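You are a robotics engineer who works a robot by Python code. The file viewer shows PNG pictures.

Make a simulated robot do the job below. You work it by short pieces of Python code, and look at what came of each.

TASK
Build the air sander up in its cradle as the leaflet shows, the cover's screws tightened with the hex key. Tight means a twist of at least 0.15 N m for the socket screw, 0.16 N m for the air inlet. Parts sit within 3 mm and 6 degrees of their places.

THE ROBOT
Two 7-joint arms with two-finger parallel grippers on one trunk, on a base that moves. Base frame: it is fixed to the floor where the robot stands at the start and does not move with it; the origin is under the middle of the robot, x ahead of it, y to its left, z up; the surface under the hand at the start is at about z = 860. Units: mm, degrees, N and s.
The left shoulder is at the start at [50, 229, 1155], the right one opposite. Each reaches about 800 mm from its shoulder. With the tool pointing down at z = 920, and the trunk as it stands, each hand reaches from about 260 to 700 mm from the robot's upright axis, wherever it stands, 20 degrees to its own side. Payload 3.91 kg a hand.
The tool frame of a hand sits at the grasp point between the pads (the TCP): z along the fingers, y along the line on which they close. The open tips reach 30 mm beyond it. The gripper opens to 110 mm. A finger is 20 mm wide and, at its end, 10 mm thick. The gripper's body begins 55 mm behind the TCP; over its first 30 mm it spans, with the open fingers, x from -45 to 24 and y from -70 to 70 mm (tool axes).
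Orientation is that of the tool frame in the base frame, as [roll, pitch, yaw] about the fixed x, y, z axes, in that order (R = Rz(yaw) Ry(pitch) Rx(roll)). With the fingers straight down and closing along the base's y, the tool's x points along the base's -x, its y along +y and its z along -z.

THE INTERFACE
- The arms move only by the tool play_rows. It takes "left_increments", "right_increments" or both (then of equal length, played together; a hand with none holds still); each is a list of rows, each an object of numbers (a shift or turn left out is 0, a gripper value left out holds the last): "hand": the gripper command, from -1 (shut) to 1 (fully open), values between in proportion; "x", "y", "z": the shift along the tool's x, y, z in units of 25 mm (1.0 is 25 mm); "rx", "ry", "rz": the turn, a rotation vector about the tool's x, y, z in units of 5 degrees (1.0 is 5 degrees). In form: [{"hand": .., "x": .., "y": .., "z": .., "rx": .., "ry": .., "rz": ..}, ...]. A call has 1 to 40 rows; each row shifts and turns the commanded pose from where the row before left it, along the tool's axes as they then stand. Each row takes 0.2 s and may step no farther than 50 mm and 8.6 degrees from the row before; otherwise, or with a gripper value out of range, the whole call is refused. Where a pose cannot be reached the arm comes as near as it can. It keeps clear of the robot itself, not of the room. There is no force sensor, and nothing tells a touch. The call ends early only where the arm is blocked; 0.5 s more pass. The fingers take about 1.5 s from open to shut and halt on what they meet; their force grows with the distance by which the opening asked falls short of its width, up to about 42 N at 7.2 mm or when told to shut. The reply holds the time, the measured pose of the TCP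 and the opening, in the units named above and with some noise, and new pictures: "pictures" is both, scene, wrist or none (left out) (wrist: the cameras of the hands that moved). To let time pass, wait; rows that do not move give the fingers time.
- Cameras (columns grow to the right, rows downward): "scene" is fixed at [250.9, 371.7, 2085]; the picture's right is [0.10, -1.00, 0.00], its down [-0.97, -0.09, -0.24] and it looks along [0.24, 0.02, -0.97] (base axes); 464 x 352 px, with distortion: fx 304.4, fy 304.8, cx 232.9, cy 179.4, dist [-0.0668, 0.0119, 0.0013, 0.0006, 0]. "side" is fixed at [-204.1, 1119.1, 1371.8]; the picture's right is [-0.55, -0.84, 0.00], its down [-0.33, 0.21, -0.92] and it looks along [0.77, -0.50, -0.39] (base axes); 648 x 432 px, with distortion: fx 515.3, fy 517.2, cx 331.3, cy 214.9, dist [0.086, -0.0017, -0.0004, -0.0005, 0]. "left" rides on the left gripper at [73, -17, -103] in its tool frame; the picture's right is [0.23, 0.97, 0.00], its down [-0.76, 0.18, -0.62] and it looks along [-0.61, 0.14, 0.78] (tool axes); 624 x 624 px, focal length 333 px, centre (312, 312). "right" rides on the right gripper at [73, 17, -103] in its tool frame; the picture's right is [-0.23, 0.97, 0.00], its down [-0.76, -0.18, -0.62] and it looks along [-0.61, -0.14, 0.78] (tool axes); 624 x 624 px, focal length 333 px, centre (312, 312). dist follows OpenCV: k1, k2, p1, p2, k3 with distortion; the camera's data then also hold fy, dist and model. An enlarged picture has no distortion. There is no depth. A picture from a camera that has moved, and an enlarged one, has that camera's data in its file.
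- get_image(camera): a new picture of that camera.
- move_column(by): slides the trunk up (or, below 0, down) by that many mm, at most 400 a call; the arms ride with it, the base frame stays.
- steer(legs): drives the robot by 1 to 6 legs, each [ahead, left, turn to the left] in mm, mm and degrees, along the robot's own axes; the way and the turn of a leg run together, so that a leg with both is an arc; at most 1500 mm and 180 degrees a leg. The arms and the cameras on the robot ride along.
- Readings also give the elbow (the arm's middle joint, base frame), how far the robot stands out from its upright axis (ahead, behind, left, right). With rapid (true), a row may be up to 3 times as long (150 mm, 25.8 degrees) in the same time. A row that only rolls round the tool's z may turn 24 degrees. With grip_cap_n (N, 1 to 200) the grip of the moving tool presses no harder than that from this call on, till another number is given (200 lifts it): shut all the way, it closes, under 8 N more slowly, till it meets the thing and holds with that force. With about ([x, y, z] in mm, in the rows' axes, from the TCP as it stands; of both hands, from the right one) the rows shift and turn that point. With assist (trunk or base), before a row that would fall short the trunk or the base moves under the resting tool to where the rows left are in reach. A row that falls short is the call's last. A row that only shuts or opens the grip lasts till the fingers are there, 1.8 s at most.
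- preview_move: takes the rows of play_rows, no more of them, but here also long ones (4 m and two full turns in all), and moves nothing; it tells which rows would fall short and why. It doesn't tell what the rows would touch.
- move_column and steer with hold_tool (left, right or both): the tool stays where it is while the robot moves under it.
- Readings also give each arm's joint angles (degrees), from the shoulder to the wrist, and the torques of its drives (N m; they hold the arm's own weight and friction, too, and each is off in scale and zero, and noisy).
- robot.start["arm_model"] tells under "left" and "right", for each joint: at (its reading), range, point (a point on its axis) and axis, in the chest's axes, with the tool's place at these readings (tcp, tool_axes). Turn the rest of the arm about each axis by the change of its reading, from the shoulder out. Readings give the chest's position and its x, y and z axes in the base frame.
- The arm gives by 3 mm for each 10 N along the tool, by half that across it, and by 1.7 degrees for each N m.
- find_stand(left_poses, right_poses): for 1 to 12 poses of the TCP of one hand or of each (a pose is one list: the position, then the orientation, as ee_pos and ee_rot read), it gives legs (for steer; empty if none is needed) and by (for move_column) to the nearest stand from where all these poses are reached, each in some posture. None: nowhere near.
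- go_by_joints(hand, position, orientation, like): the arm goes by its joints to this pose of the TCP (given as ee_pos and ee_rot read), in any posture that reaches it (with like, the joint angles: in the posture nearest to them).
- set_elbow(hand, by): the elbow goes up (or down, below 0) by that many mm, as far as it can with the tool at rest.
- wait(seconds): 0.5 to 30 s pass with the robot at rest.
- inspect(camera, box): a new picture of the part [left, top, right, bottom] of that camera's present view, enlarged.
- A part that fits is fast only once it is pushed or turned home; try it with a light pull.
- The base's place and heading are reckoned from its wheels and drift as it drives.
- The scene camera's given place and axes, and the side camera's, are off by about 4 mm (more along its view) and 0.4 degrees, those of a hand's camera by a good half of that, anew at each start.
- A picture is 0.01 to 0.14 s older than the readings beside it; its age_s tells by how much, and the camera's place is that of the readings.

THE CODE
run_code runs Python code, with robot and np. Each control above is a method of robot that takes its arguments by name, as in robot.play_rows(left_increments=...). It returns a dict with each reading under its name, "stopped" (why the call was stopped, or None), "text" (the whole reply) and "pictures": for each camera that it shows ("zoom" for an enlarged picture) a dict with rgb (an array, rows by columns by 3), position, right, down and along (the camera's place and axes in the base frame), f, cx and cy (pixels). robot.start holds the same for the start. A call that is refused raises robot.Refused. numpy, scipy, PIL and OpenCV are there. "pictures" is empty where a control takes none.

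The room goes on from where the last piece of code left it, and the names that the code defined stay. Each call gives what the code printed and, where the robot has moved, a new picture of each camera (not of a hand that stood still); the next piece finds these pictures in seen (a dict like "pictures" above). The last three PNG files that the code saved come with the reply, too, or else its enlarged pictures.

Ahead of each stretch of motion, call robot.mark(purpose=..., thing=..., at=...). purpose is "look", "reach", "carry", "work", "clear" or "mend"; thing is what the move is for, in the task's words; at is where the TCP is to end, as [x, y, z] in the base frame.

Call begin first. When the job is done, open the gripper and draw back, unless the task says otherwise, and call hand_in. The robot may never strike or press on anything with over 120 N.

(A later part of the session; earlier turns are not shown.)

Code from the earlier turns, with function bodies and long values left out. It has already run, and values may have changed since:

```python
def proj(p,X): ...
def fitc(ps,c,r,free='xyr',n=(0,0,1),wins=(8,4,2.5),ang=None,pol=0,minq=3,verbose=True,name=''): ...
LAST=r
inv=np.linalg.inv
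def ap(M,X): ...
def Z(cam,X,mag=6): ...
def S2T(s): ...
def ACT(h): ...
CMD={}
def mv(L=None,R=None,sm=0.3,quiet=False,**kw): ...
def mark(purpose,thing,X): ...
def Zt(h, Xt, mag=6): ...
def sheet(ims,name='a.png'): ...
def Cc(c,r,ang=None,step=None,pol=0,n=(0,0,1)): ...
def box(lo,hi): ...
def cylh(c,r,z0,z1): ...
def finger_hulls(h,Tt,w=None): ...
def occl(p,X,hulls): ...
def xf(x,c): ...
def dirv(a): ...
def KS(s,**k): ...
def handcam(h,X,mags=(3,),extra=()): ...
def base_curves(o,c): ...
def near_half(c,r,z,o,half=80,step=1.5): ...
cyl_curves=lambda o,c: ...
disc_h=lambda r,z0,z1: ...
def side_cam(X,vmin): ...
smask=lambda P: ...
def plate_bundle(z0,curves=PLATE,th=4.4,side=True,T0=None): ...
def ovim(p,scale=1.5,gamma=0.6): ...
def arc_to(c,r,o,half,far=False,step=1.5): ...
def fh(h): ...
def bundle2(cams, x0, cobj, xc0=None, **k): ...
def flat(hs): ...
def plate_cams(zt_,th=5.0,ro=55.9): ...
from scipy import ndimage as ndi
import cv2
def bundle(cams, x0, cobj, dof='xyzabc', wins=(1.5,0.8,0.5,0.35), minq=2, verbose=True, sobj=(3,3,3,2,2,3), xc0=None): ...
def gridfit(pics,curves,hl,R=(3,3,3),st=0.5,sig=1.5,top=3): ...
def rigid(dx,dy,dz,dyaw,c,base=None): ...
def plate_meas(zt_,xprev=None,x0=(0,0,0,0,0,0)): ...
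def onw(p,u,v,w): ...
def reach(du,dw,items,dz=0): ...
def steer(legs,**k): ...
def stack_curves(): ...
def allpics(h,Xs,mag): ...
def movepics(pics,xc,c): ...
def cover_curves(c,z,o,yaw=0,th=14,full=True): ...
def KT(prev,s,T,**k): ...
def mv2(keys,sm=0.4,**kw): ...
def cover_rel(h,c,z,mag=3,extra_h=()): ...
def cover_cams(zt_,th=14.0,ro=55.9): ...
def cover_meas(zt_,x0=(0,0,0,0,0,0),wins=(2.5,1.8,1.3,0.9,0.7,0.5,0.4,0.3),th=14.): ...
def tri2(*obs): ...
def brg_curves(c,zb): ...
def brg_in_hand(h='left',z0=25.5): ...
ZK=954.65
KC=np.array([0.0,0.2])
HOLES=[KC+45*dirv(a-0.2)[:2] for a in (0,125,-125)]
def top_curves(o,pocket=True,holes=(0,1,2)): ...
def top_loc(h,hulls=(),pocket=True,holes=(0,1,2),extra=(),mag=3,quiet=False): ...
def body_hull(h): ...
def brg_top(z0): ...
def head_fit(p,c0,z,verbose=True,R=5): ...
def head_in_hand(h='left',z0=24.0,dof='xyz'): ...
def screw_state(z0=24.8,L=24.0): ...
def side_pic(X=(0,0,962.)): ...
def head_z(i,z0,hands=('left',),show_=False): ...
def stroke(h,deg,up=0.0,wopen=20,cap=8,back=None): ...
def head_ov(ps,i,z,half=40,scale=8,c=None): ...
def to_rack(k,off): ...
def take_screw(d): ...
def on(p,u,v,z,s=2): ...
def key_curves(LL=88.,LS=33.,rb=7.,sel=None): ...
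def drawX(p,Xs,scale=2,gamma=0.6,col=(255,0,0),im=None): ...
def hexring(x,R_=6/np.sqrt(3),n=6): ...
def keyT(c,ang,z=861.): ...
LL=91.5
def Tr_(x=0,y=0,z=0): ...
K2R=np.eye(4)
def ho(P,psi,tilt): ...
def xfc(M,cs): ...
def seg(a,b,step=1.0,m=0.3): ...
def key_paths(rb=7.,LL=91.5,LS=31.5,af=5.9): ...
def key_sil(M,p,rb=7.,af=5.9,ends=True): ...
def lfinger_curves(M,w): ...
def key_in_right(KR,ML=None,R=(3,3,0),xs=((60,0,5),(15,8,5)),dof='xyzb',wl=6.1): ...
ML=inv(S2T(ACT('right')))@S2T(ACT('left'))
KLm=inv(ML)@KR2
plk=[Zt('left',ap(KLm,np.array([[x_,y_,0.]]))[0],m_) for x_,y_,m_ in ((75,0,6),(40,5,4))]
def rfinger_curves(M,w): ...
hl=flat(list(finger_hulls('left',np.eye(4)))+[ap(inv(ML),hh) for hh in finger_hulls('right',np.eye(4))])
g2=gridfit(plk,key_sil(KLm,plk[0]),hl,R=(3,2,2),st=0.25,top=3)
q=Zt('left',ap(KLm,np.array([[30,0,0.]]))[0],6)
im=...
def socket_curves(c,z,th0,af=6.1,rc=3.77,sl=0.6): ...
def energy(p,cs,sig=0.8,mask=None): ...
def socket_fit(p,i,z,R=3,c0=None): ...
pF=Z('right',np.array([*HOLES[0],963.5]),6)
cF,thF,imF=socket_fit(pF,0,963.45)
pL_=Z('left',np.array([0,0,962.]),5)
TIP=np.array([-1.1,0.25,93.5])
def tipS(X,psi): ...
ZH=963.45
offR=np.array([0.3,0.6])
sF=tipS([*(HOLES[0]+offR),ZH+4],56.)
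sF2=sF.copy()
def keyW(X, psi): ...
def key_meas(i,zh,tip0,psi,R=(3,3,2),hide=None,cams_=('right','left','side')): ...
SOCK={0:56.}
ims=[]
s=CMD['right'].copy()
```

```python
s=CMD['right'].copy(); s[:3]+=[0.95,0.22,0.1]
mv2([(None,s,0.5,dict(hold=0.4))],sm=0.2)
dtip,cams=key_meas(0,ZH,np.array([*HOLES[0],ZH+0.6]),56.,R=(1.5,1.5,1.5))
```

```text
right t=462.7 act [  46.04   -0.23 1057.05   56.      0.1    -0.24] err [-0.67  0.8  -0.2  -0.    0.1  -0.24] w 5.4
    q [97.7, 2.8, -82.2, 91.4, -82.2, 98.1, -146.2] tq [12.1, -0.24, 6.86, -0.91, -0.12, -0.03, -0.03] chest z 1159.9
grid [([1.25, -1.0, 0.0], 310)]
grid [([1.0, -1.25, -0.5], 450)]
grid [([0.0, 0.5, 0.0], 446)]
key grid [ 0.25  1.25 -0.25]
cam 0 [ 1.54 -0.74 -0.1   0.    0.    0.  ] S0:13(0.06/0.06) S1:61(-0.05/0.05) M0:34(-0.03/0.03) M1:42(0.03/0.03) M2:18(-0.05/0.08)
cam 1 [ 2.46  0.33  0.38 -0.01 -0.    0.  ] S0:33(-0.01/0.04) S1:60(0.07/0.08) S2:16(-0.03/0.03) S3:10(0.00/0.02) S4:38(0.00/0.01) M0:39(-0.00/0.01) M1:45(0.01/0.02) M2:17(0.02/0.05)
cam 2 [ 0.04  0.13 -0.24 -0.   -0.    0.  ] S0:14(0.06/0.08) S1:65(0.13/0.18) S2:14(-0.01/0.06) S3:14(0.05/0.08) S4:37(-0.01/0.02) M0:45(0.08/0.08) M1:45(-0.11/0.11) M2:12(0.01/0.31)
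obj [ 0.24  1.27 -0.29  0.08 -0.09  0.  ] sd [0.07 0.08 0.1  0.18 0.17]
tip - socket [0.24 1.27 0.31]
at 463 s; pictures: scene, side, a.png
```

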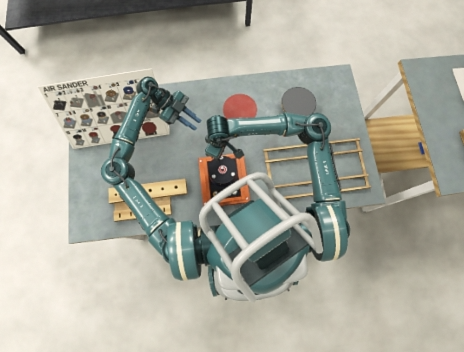

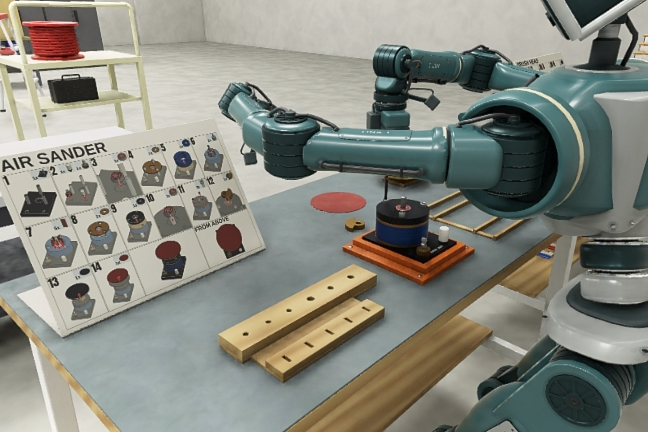

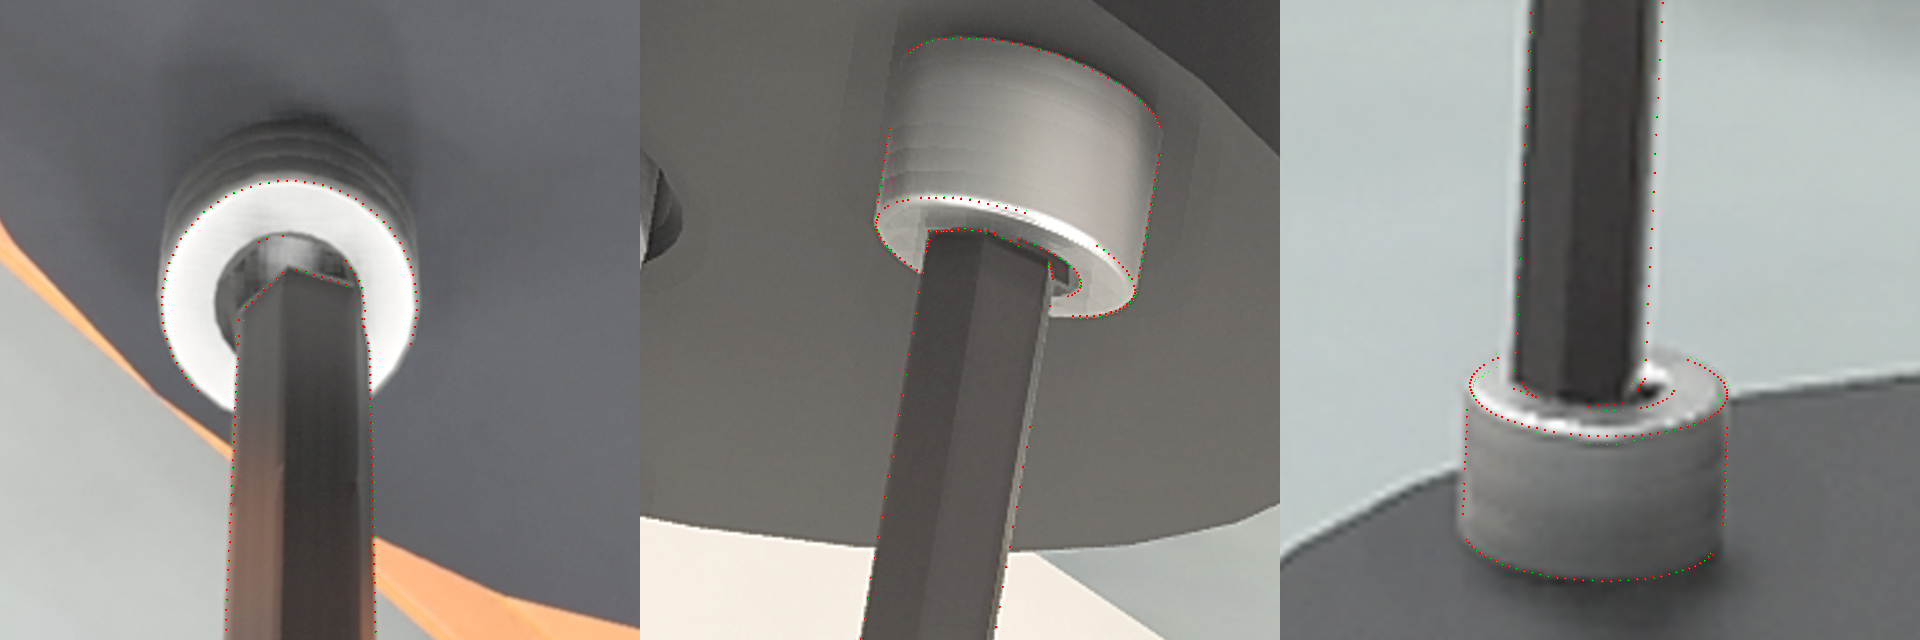

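```python
s=CMD['right'].copy(); s1=s.copy(); s1[:3]+=[-0.08,-0.4,-1.0]; s2=s.copy(); s2[:3]+=[-0.25,-1.35,-1.6]
mark('work','hex key',s2[:3])
mv2([(None,s1,0.4),(None,s2,0.8,dict(hold=0.3))],sm=0.2)
dtip,cams=key_meas(0,ZH,np.array([*HOLES[0],ZH-0.3]),56.,R=(1.5,1.5,1.0),hide=ZH+0.5)
```

```text
right t=464.2 act [  45.2    -2.09 1056.85   55.89    0.15   -0.14] err [-1.25  0.29  1.2  -0.11  0.15 -0.14] w 5.4
    q [97.6, 3.0, -82.2, 91.7, -82.2, 98.1, -146.1] tq [11.61, 0.01, 6.82, -0.41, 0.01, 0.04, 0.05] chest z 1159.9
grid [([0.75, -1.5, 0.0], 308)]
grid [([2.25, 0.25, 0.25], 455)]
grid [([0.5, -0.25, -0.25], 452)]
key grid [0.25 0.25 0.75]
cam 0 [ 0.96 -1.26 -0.11  0.01  0.01  0.  ] S0:10(0.03/0.04) S1:66(-0.05/0.05) M0:32(-0.04/0.04) M1:42(0.05/0.05)
cam 1 [ 2.52  0.37  0.44 -0.01 -0.01  0.  ] S0:10(-0.01/0.03) S1:55(0.06/0.07) S2:16(-0.04/0.04) S3:10(0.00/0.01) S4:37(-0.00/0.01) M0:36(0.00/0.01) M1:44(0.01/0.02)
cam 2 [ 0.03  0.12 -0.23 -0.   -0.    0.  ] S0:4(0.05/0.07) S1:66(0.13/0.18) S2:14(-0.02/0.05) S3:14(0.02/0.05) S4:37(-0.01/0.01) M0:44(0.07/0.07) M1:42(-0.11/0.11)
obj [ 0.09  0.16  0.75  0.12 -0.14  0.  ] sd [0.08 0.09 3.   0.19 0.18]
tip - socket [0.09 0.16 0.45]
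at 464 s; pictures: scene, side, a.png
```

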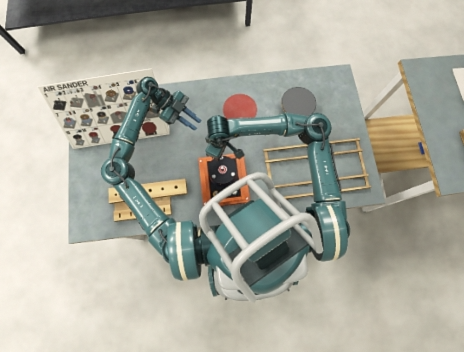

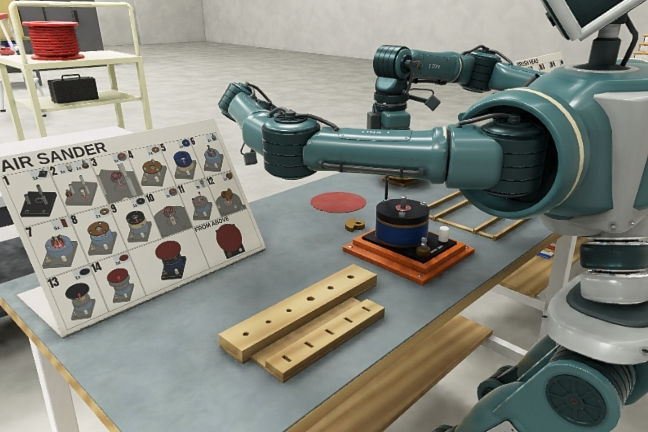

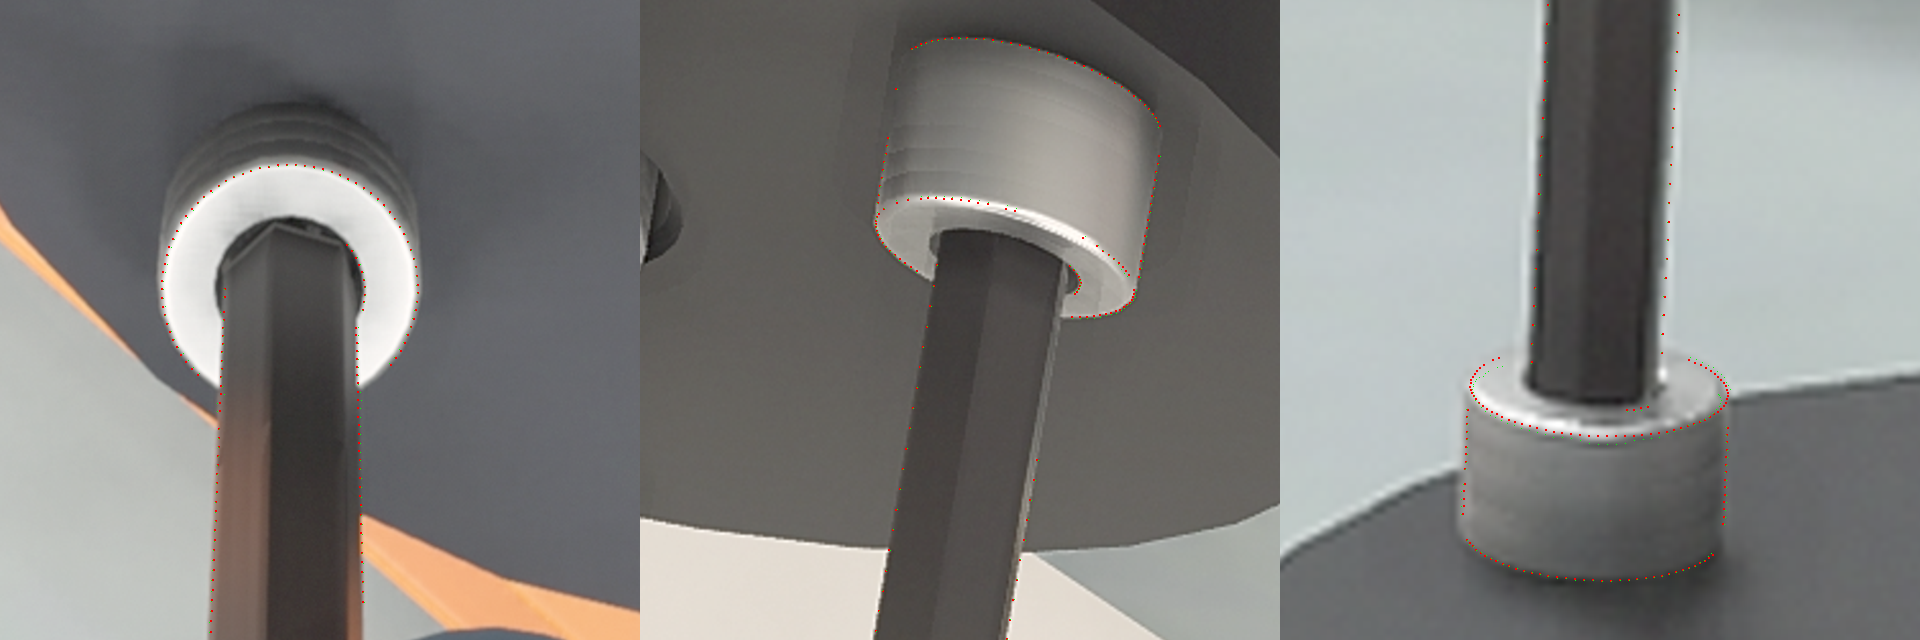

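```python
def finger_z(ref=None):
    # height of the right fingertips, seen in the left camera, against a reference picture
    p=Z('left',np.array([*ACT('right')[:2],1020.]),6); return p
def rtrue():
    Tt=S2T(ACT('right'))
    t,pics,xc=top_loc('right',hulls=[ap(Tt,box((-5,-4,0),(5,4,95))),cylh((0,0),16,950,957)]+[cylh(hh,7,ZK,ZK+10) for hh in HOLES],holes=(),extra=[Cc((*hh,ZH),3.77,step=6) for hh in HOLES]+[Cc((*KC,956.0),13.45)][:0],mag=4)
    return t
t0=rtrue(); f0=Z('left',np.array([*HOLES[0],1015.]),6)
s=CMD['right'].copy(); s[2]-=4.5
mv2([(None,s,1.0,dict(hold=0.3))],sm=0.2)
t1=rtrue(); f1=Z('left',np.array([*HOLES[0],1015.]),6)
dtip,cams=key_meas(0,ZH,np.array([*HOLES[0],ZH-3]),56.,R=(1.0,1.0,0),hide=ZH+0.5)
sheet([drawX(f,[np.array([[*HOLES[0],z_] for z_ in np.arange(1000,1031,1.)])],scale=1.4) for f in (f0,f1)],'b.png')
```

```text
grid [([0.5, -1.5, 1.5], 1246)]
cam 0 [ 0.27 -1.29  1.19 -0.2   0.17  0.  ] S0:253(0.00/0.06) S1:13(0.11/0.11) S2:10(0.12/0.12) S3:220(-0.03/0.03)
right true [  44.63   -1.15 1055.8    55.89   -0.11   -0.17] true-cmd [-1.82  1.23  0.15 -0.11 -0.11 -0.17]
right t=465.6 act [  45.79   -2.52 1052.31   55.96   -0.2     0.15] err [-0.66 -0.14  1.16 -0.04 -0.2   0.15] w 5.4
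    q [97.0, 3.4, -82.4, 92.0, -82.5, 97.5, -146.3] tq [11.13, 1.22, 5.16, -0.85, -0.58, 0.35, 0.0] chest z 1159.9
grid [([0.5, -1.0, 1.0], 1206)]
cam 0 [ 0.7  -0.66  0.77 -0.16  0.09  0.  ] S0:245(0.00/0.06) S1:18(0.17/0.17) S2:15(0.18/0.18) S3:240(-0.03/0.03)
right true [  44.93   -2.13 1051.61   55.96   -0.38    0.16] true-cmd [-1.52  0.25  0.46 -0.04 -0.38  0.16]
grid [([1.0, -1.0, 0.0], 308)]
grid [([2.5, 0.5, 0.5], 454)]
grid [([0.25, 0.0, -0.25], 451)]
key grid [ 0.25 -0.25  0.  ]
cam 0 [ 1.3  -0.64 -0.23  0.01  0.01  0.  ] S0:8(0.03/0.04) S1:68(-0.06/0.06) M0:26(-0.03/0.04) M1:40(0.06/0.06)
cam 1 [ 2.59  0.45  0.57 -0.    0.    0.  ] S0:7(-0.04/0.04) S1:57(0.06/0.07) S2:16(-0.03/0.03) S3:11(0.01/0.02) S4:37(0.00/0.01) M0:39(-0.01/0.02) M1:41(0.01/0.01)
cam 2 [ 0.02  0.12 -0.22 -0.   -0.    0.  ] S1:45(-0.04/0.15) S2:13(-0.02/0.04) S3:14(0.02/0.05) S4:37(0.01/0.02) M0:41(0.10/0.11) M1:41(-0.10/0.10)
obj [ 0.12 -0.22 -0.    0.29  0.15  0.  ] sd [0.09 0.1  3.   0.21 0.2 ]
tip - socket [ 0.12 -0.22 -3.  ]
at 466 s; pictures: scene, right, side, a.png, b.png
```

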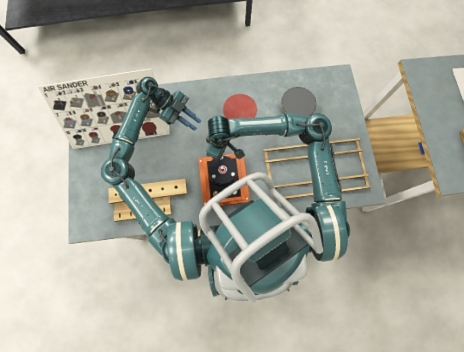

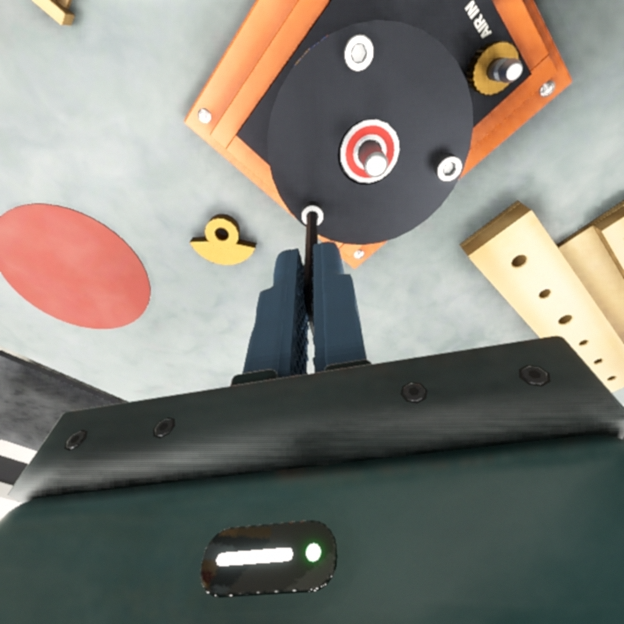

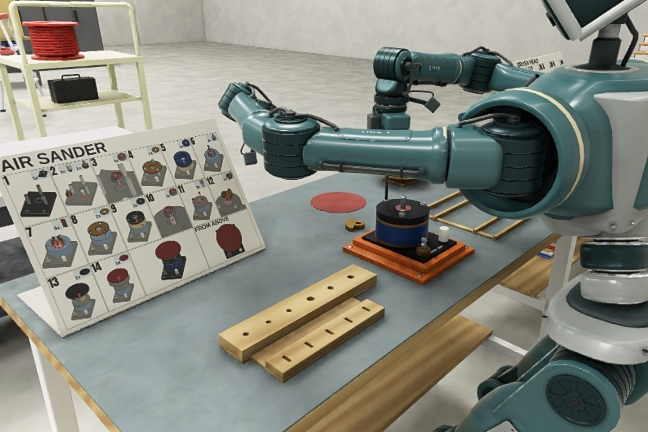

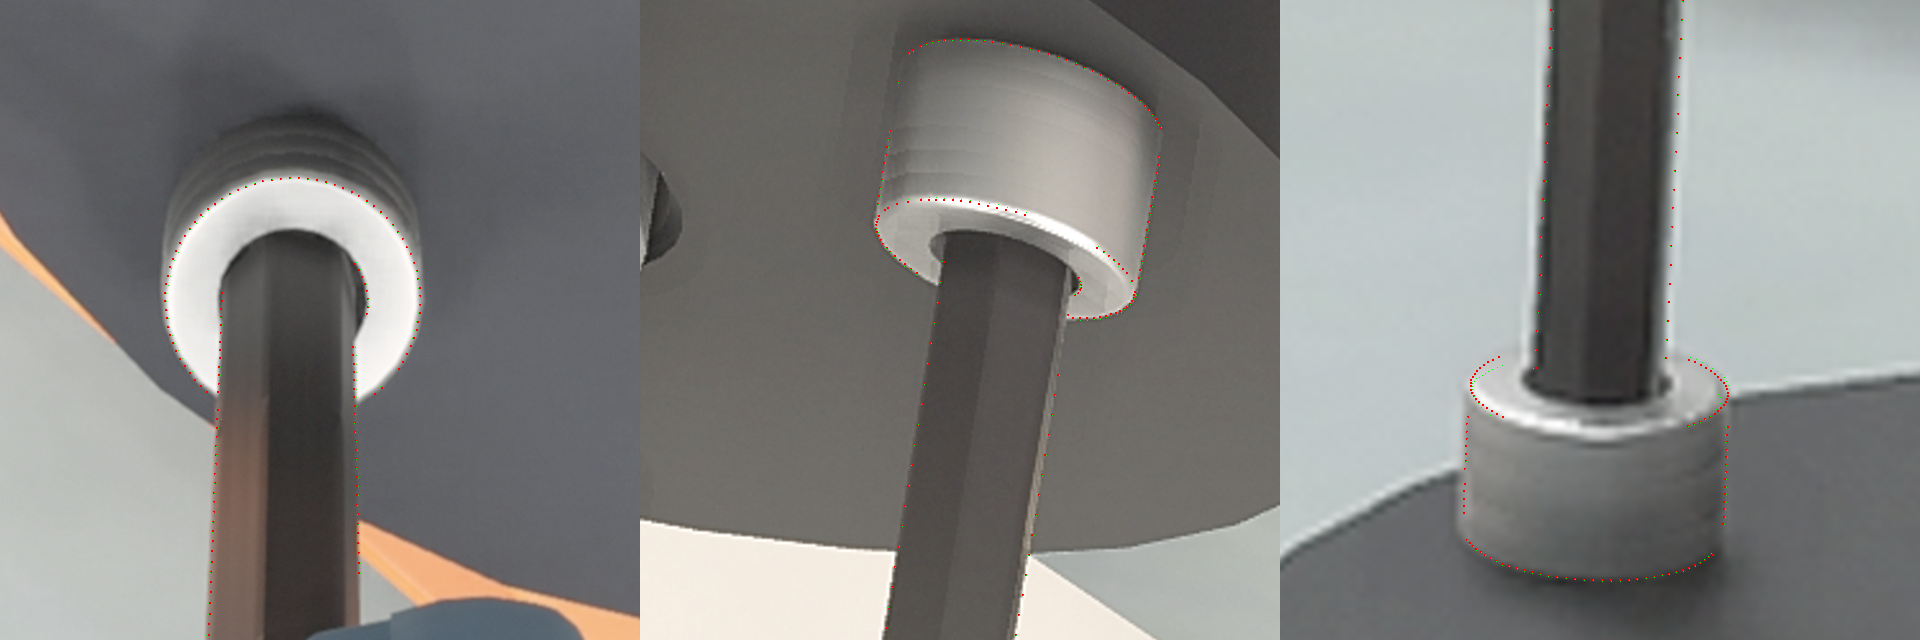

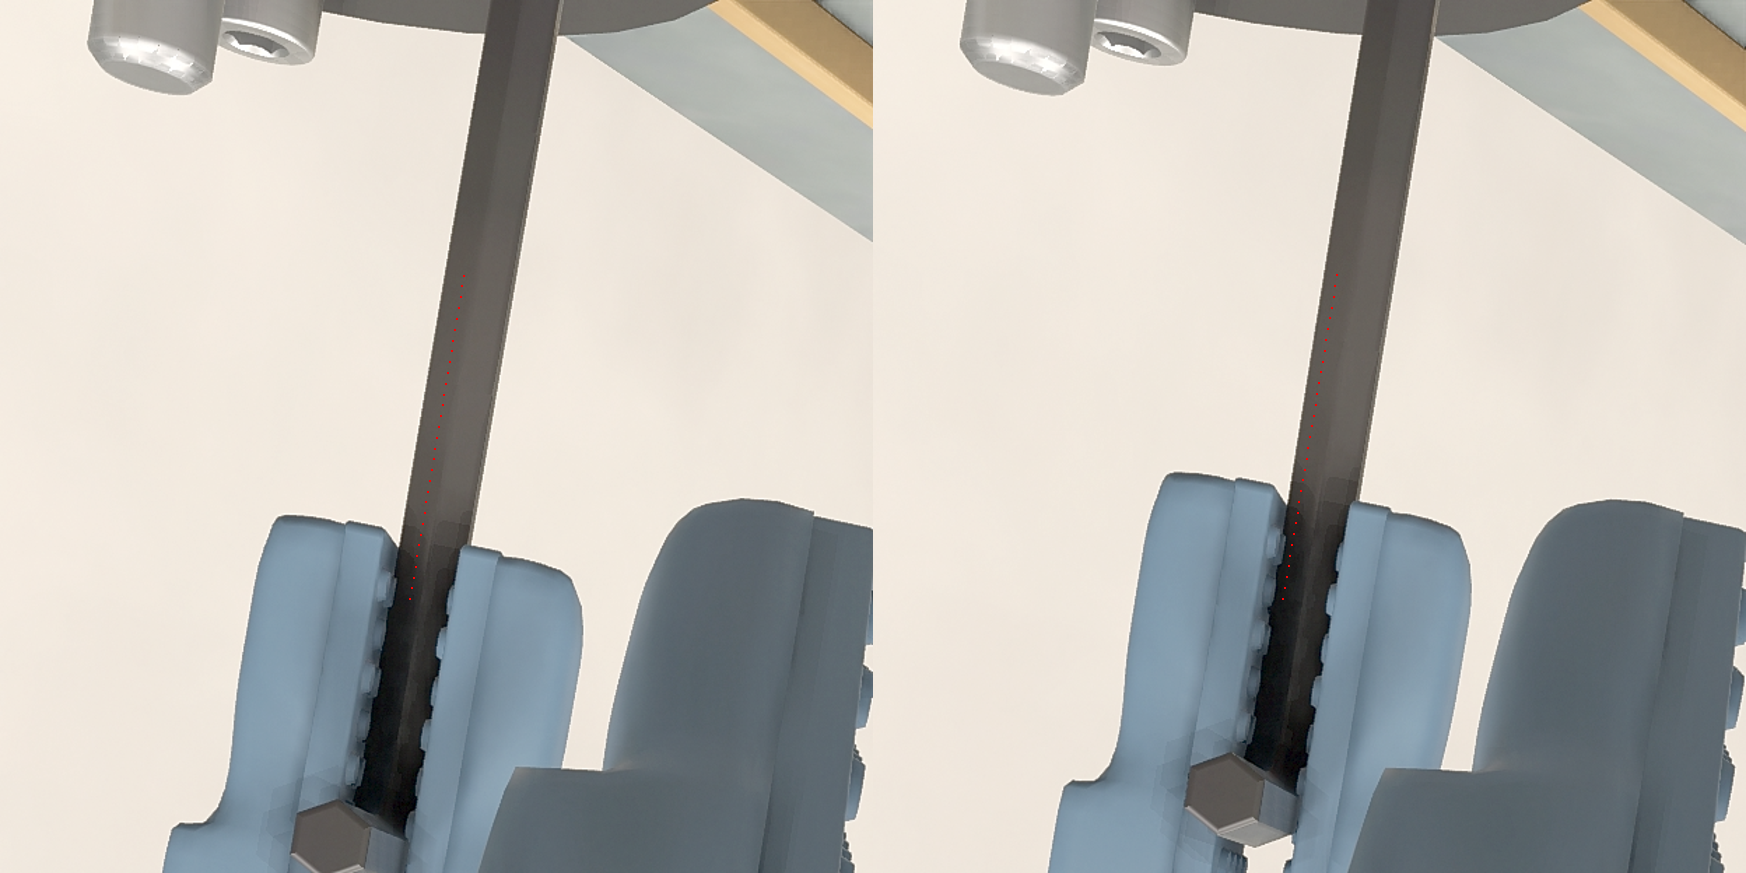

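```python
TQ=[]
def key_turn(deg,dz=None,shift=(0,0),om=42,quiet=True):
    dz=-1.25*deg/360 if dz is None else dz
    s0=CMD['right'].copy(); ax=ap(S2T(s0),TIP[None])[0]; n=max(1,int(np.ceil(abs(deg)/15))); keys=[]
    for k in range(1,n+1):
        f=k/n; X=ax+np.r_[np.array(shift)*min(1,f*4),dz*f]; keys.append(KS(tipS(X,s0[3]-deg*f),v=200,om=om))
    mv(R=keys,sm=0.2,quiet=True)
    a=ACT('right'); tq=LAST['right_joint torques']
    print('psi cmd %.1f err %.2f tilt (%.2f %.2f) dz %.2f w %.2f tq5-7 %s j7 %.1f'%(CMD['right'][3],a[3]-CMD['right'][3],a[4],a[5],a[2]-CMD['right'][2],LAST['right_width'],tq[4:],LAST['right_joint angles'][6]))
    TQ.append((CMD['right'][3],a[3]-CMD['right'][3],tq[6]))
def head_look(i,name='a.png',ref=None):
    p=Z('left',np.array([*HOLES[i],962.]),6); c=np.array([*HOLES[i],960.])
    u,v=proj(p,c[None])[0]; s_=p['f']/((c-p['position'])@p['along']); hw=16*s_; sc_=360/hw
    im=ovim(p,sc_,0.6).crop((int((u-hw)*sc_),int((v-hw)*sc_),int((u+hw)*sc_),int((v+hw)*sc_)))
    q=Zt('right',np.array([0,0,60.]),6)
    return im,ovim(q,720/624,0.6),p
im0,q0,pref=head_look(0)
mark('work','socket screw',CMD['right'][:3])
key_turn(170,shift=(-0.1,1.0))
im1,q1,_=head_look(0); sheet([im0,im1],'a.png'); sheet([q0,q1],'b.png')
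```

```text
psi cmd -114.0 err 0.06 tilt (-0.09 0.04) dz 0.35 w 5.40 tq5-7 [0.03, -0.45, 0.07] j7 21.5
at 471 s; pictures: scene, right, side, a.png, b.png
```

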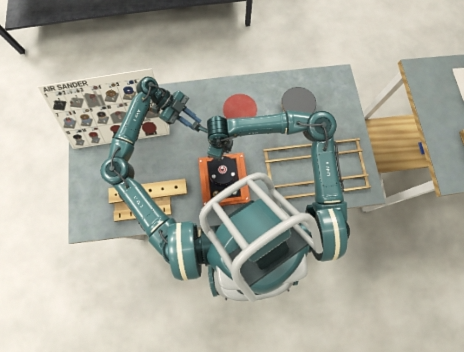

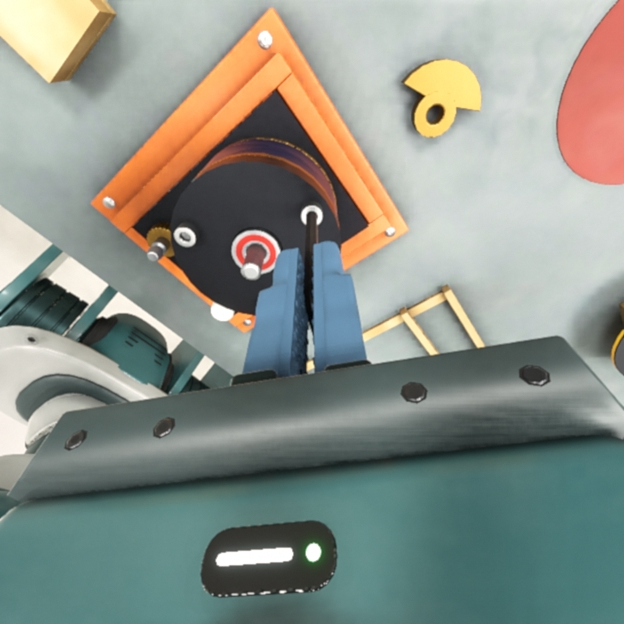

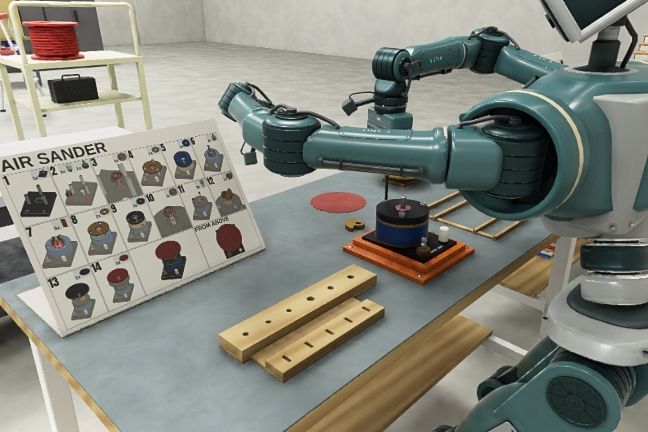

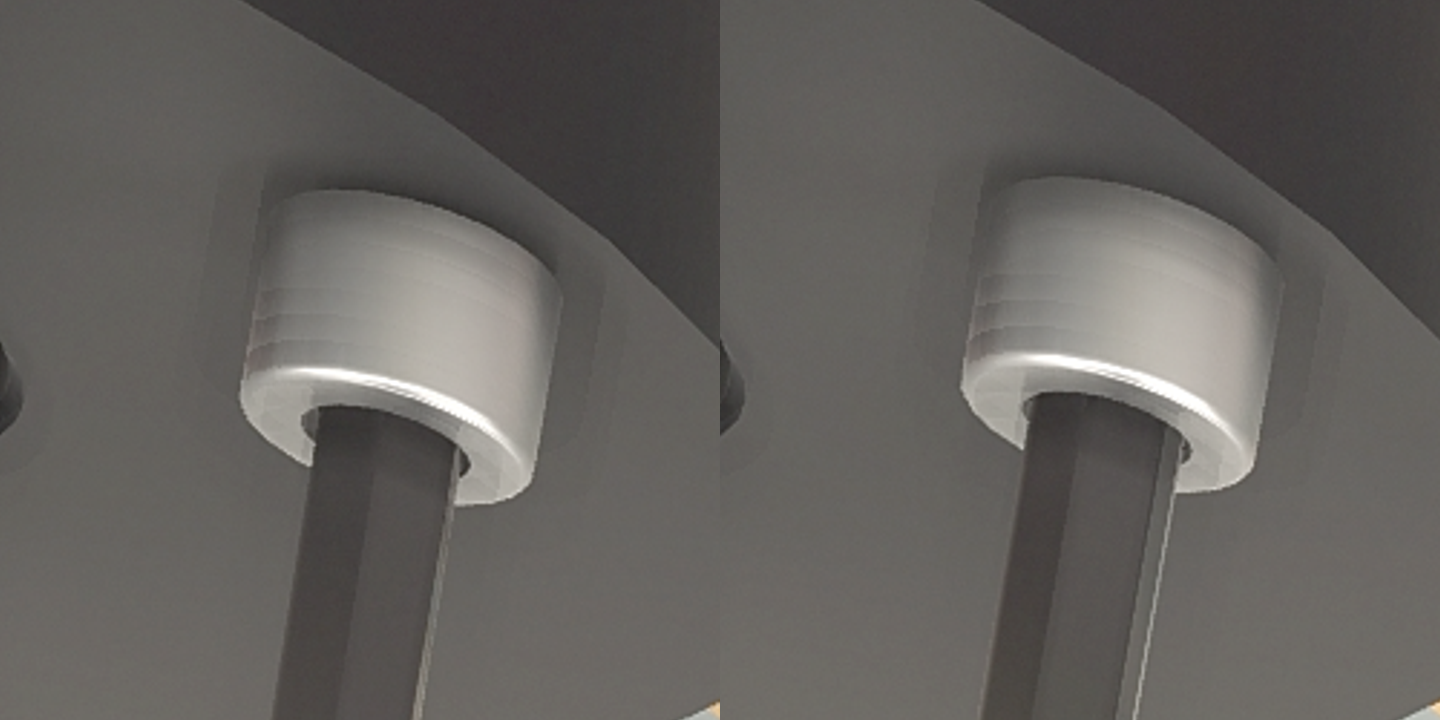

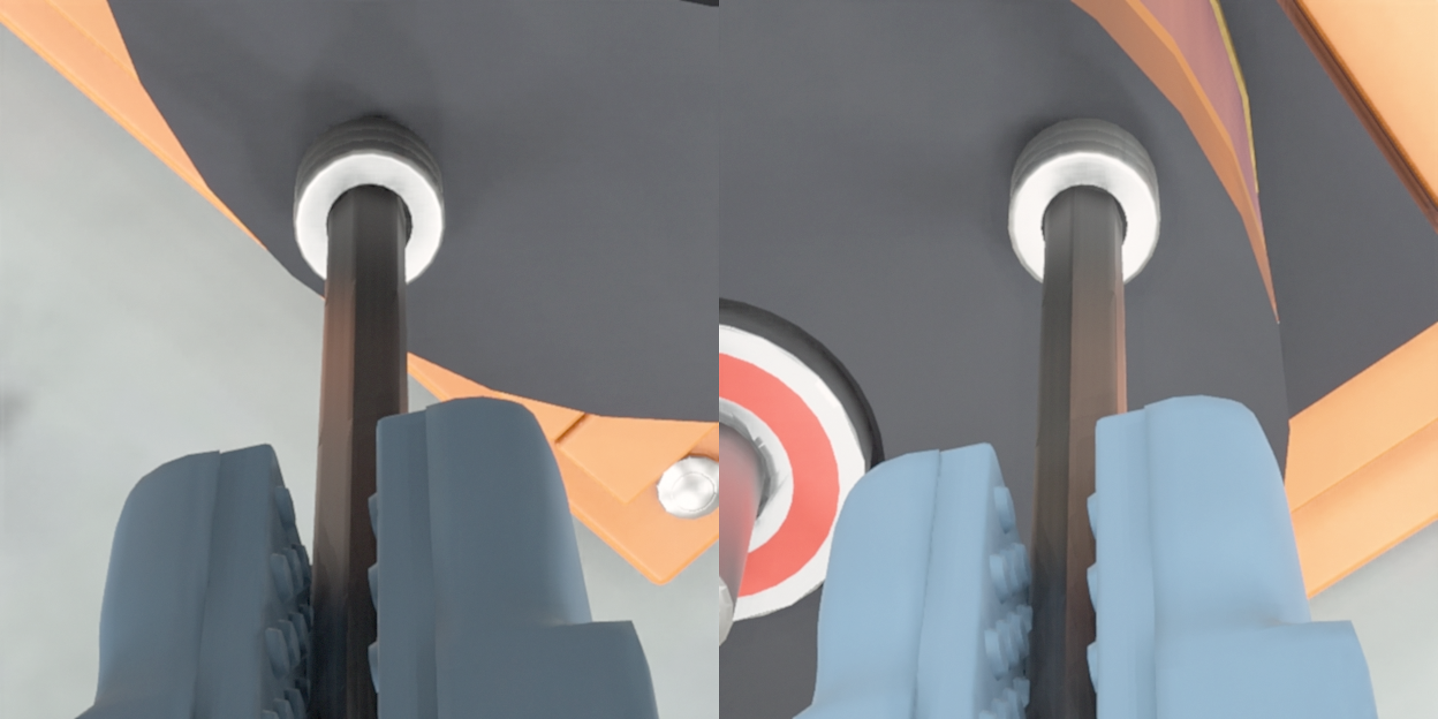

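```python
for k in range(10):
    key_turn(10,om=35)
    if LAST['right_joint torques'][6]>0.17 or LAST['right_width']>5.8: break
im2,q2,_=head_look(0); sheet([im1,im2],'a.png'); sheet([q1,q2],'b.png')
```

```text
psi cmd -124.0 err 0.19 tilt (-0.43 -0.03) dz 0.94 w 5.40 tq5-7 [-0.51, -0.55, 0.1] j7 30.9
psi cmd -134.0 err 0.38 tilt (-0.01 -0.09) dz 0.85 w 5.40 tq5-7 [-0.42, -0.32, 0.08] j7 40.6
psi cmd -144.0 err 0.35 tilt (-0.18 0.31) dz 1.29 w 5.40 tq5-7 [0.01, -0.41, 0.12] j7 50.3
psi cmd -154.0 err 0.43 tilt (-0.02 0.10) dz 0.68 w 5.40 tq5-7 [0.1, -0.14, 0.19] j7 60.1
at 474 s; pictures: scene, right, side, a.png, b.png
```

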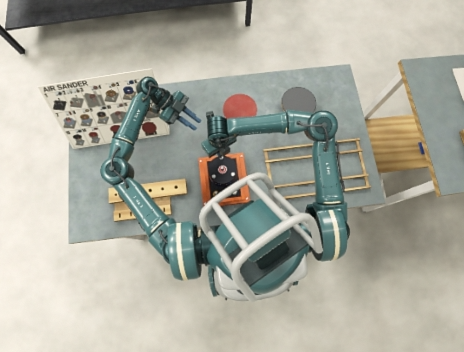

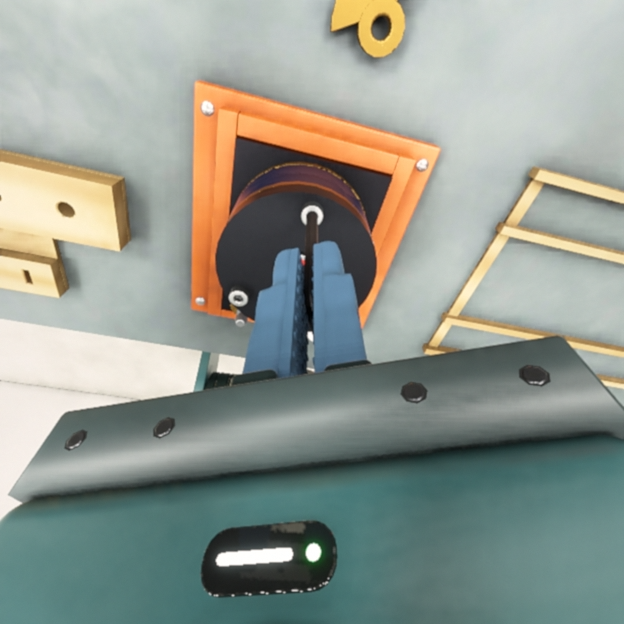

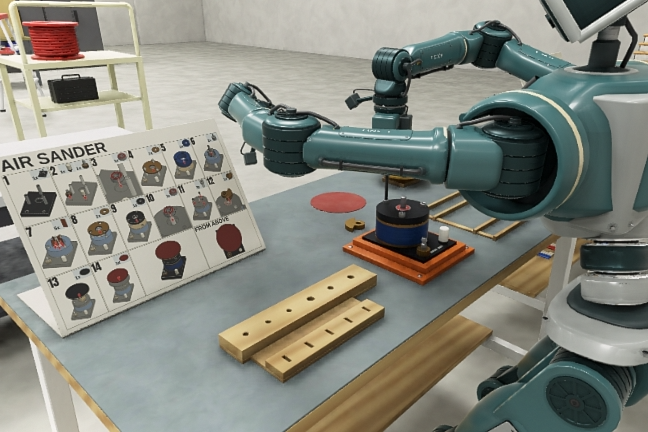

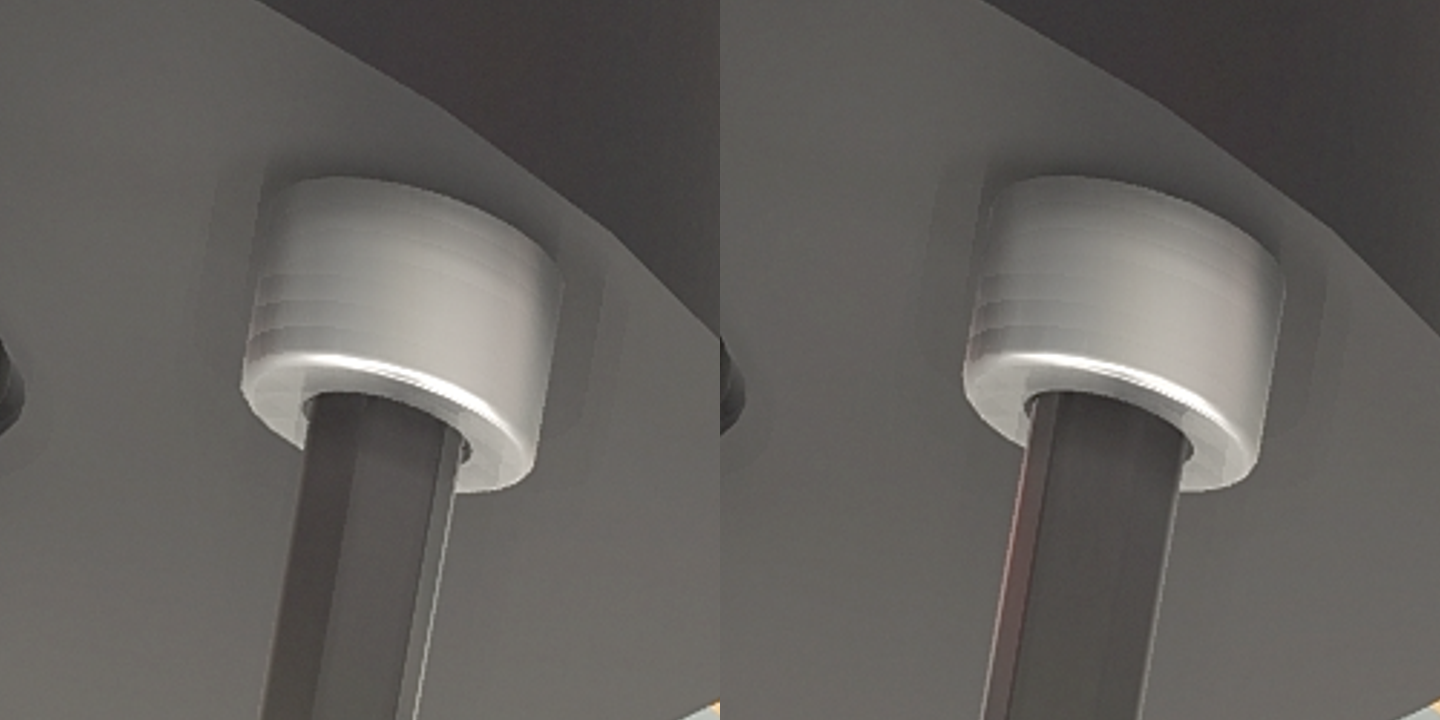

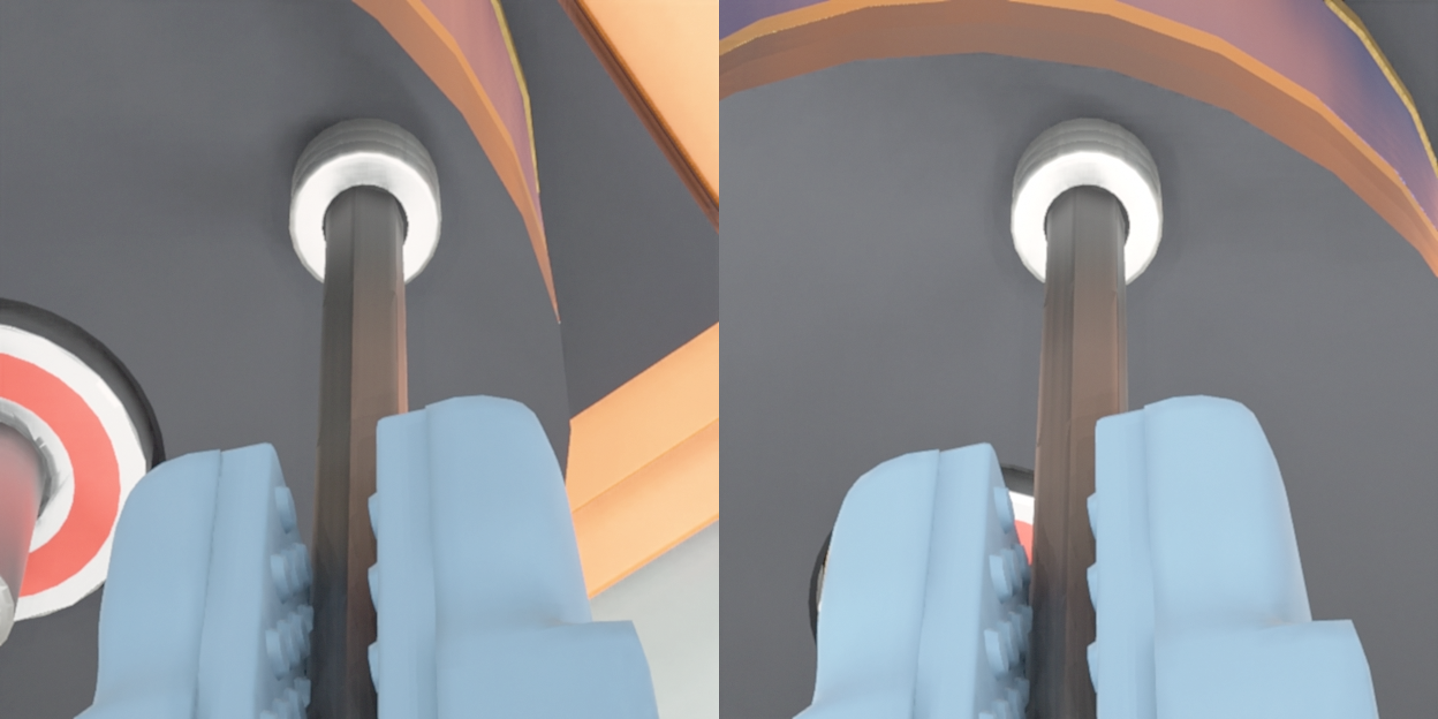

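```python
for k in range(5):
    key_turn(10,dz=0,om=35)
    if LAST['right_joint torques'][6]>0.28 or LAST['right_width']>5.9: break
im3,q3,_=head_look(0); sheet([im2,im3],'a.png'); sheet([q2,q3],'b.png')
```

```text
psi cmd -164.0 err 0.39 tilt (-0.15 0.22) dz 0.61 w 5.40 tq5-7 [0.07, -0.36, 0.13] j7 69.6
psi cmd -174.0 err -0.03 tilt (0.19 0.29) dz 1.26 w 5.40 tq5-7 [0.34, -0.51, 0.27] j7 79.8
psi cmd -184.0 err 0.58 tilt (-0.04 0.42) dz 0.10 w 5.40 tq5-7 [0.26, -0.61, 0.21] j7 88.7
psi cmd -194.0 err 0.34 tilt (0.11 0.37) dz -0.27 w 5.10 tq5-7 [0.1, -0.6, 0.22] j7 98.6
psi cmd -204.0 err 0.48 tilt (0.25 -0.14) dz -0.59 w 5.30 tq5-7 [0.08, -0.18, 0.24] j7 108.3
at 479 s; pictures: scene, right, side, a.png, b.png
```

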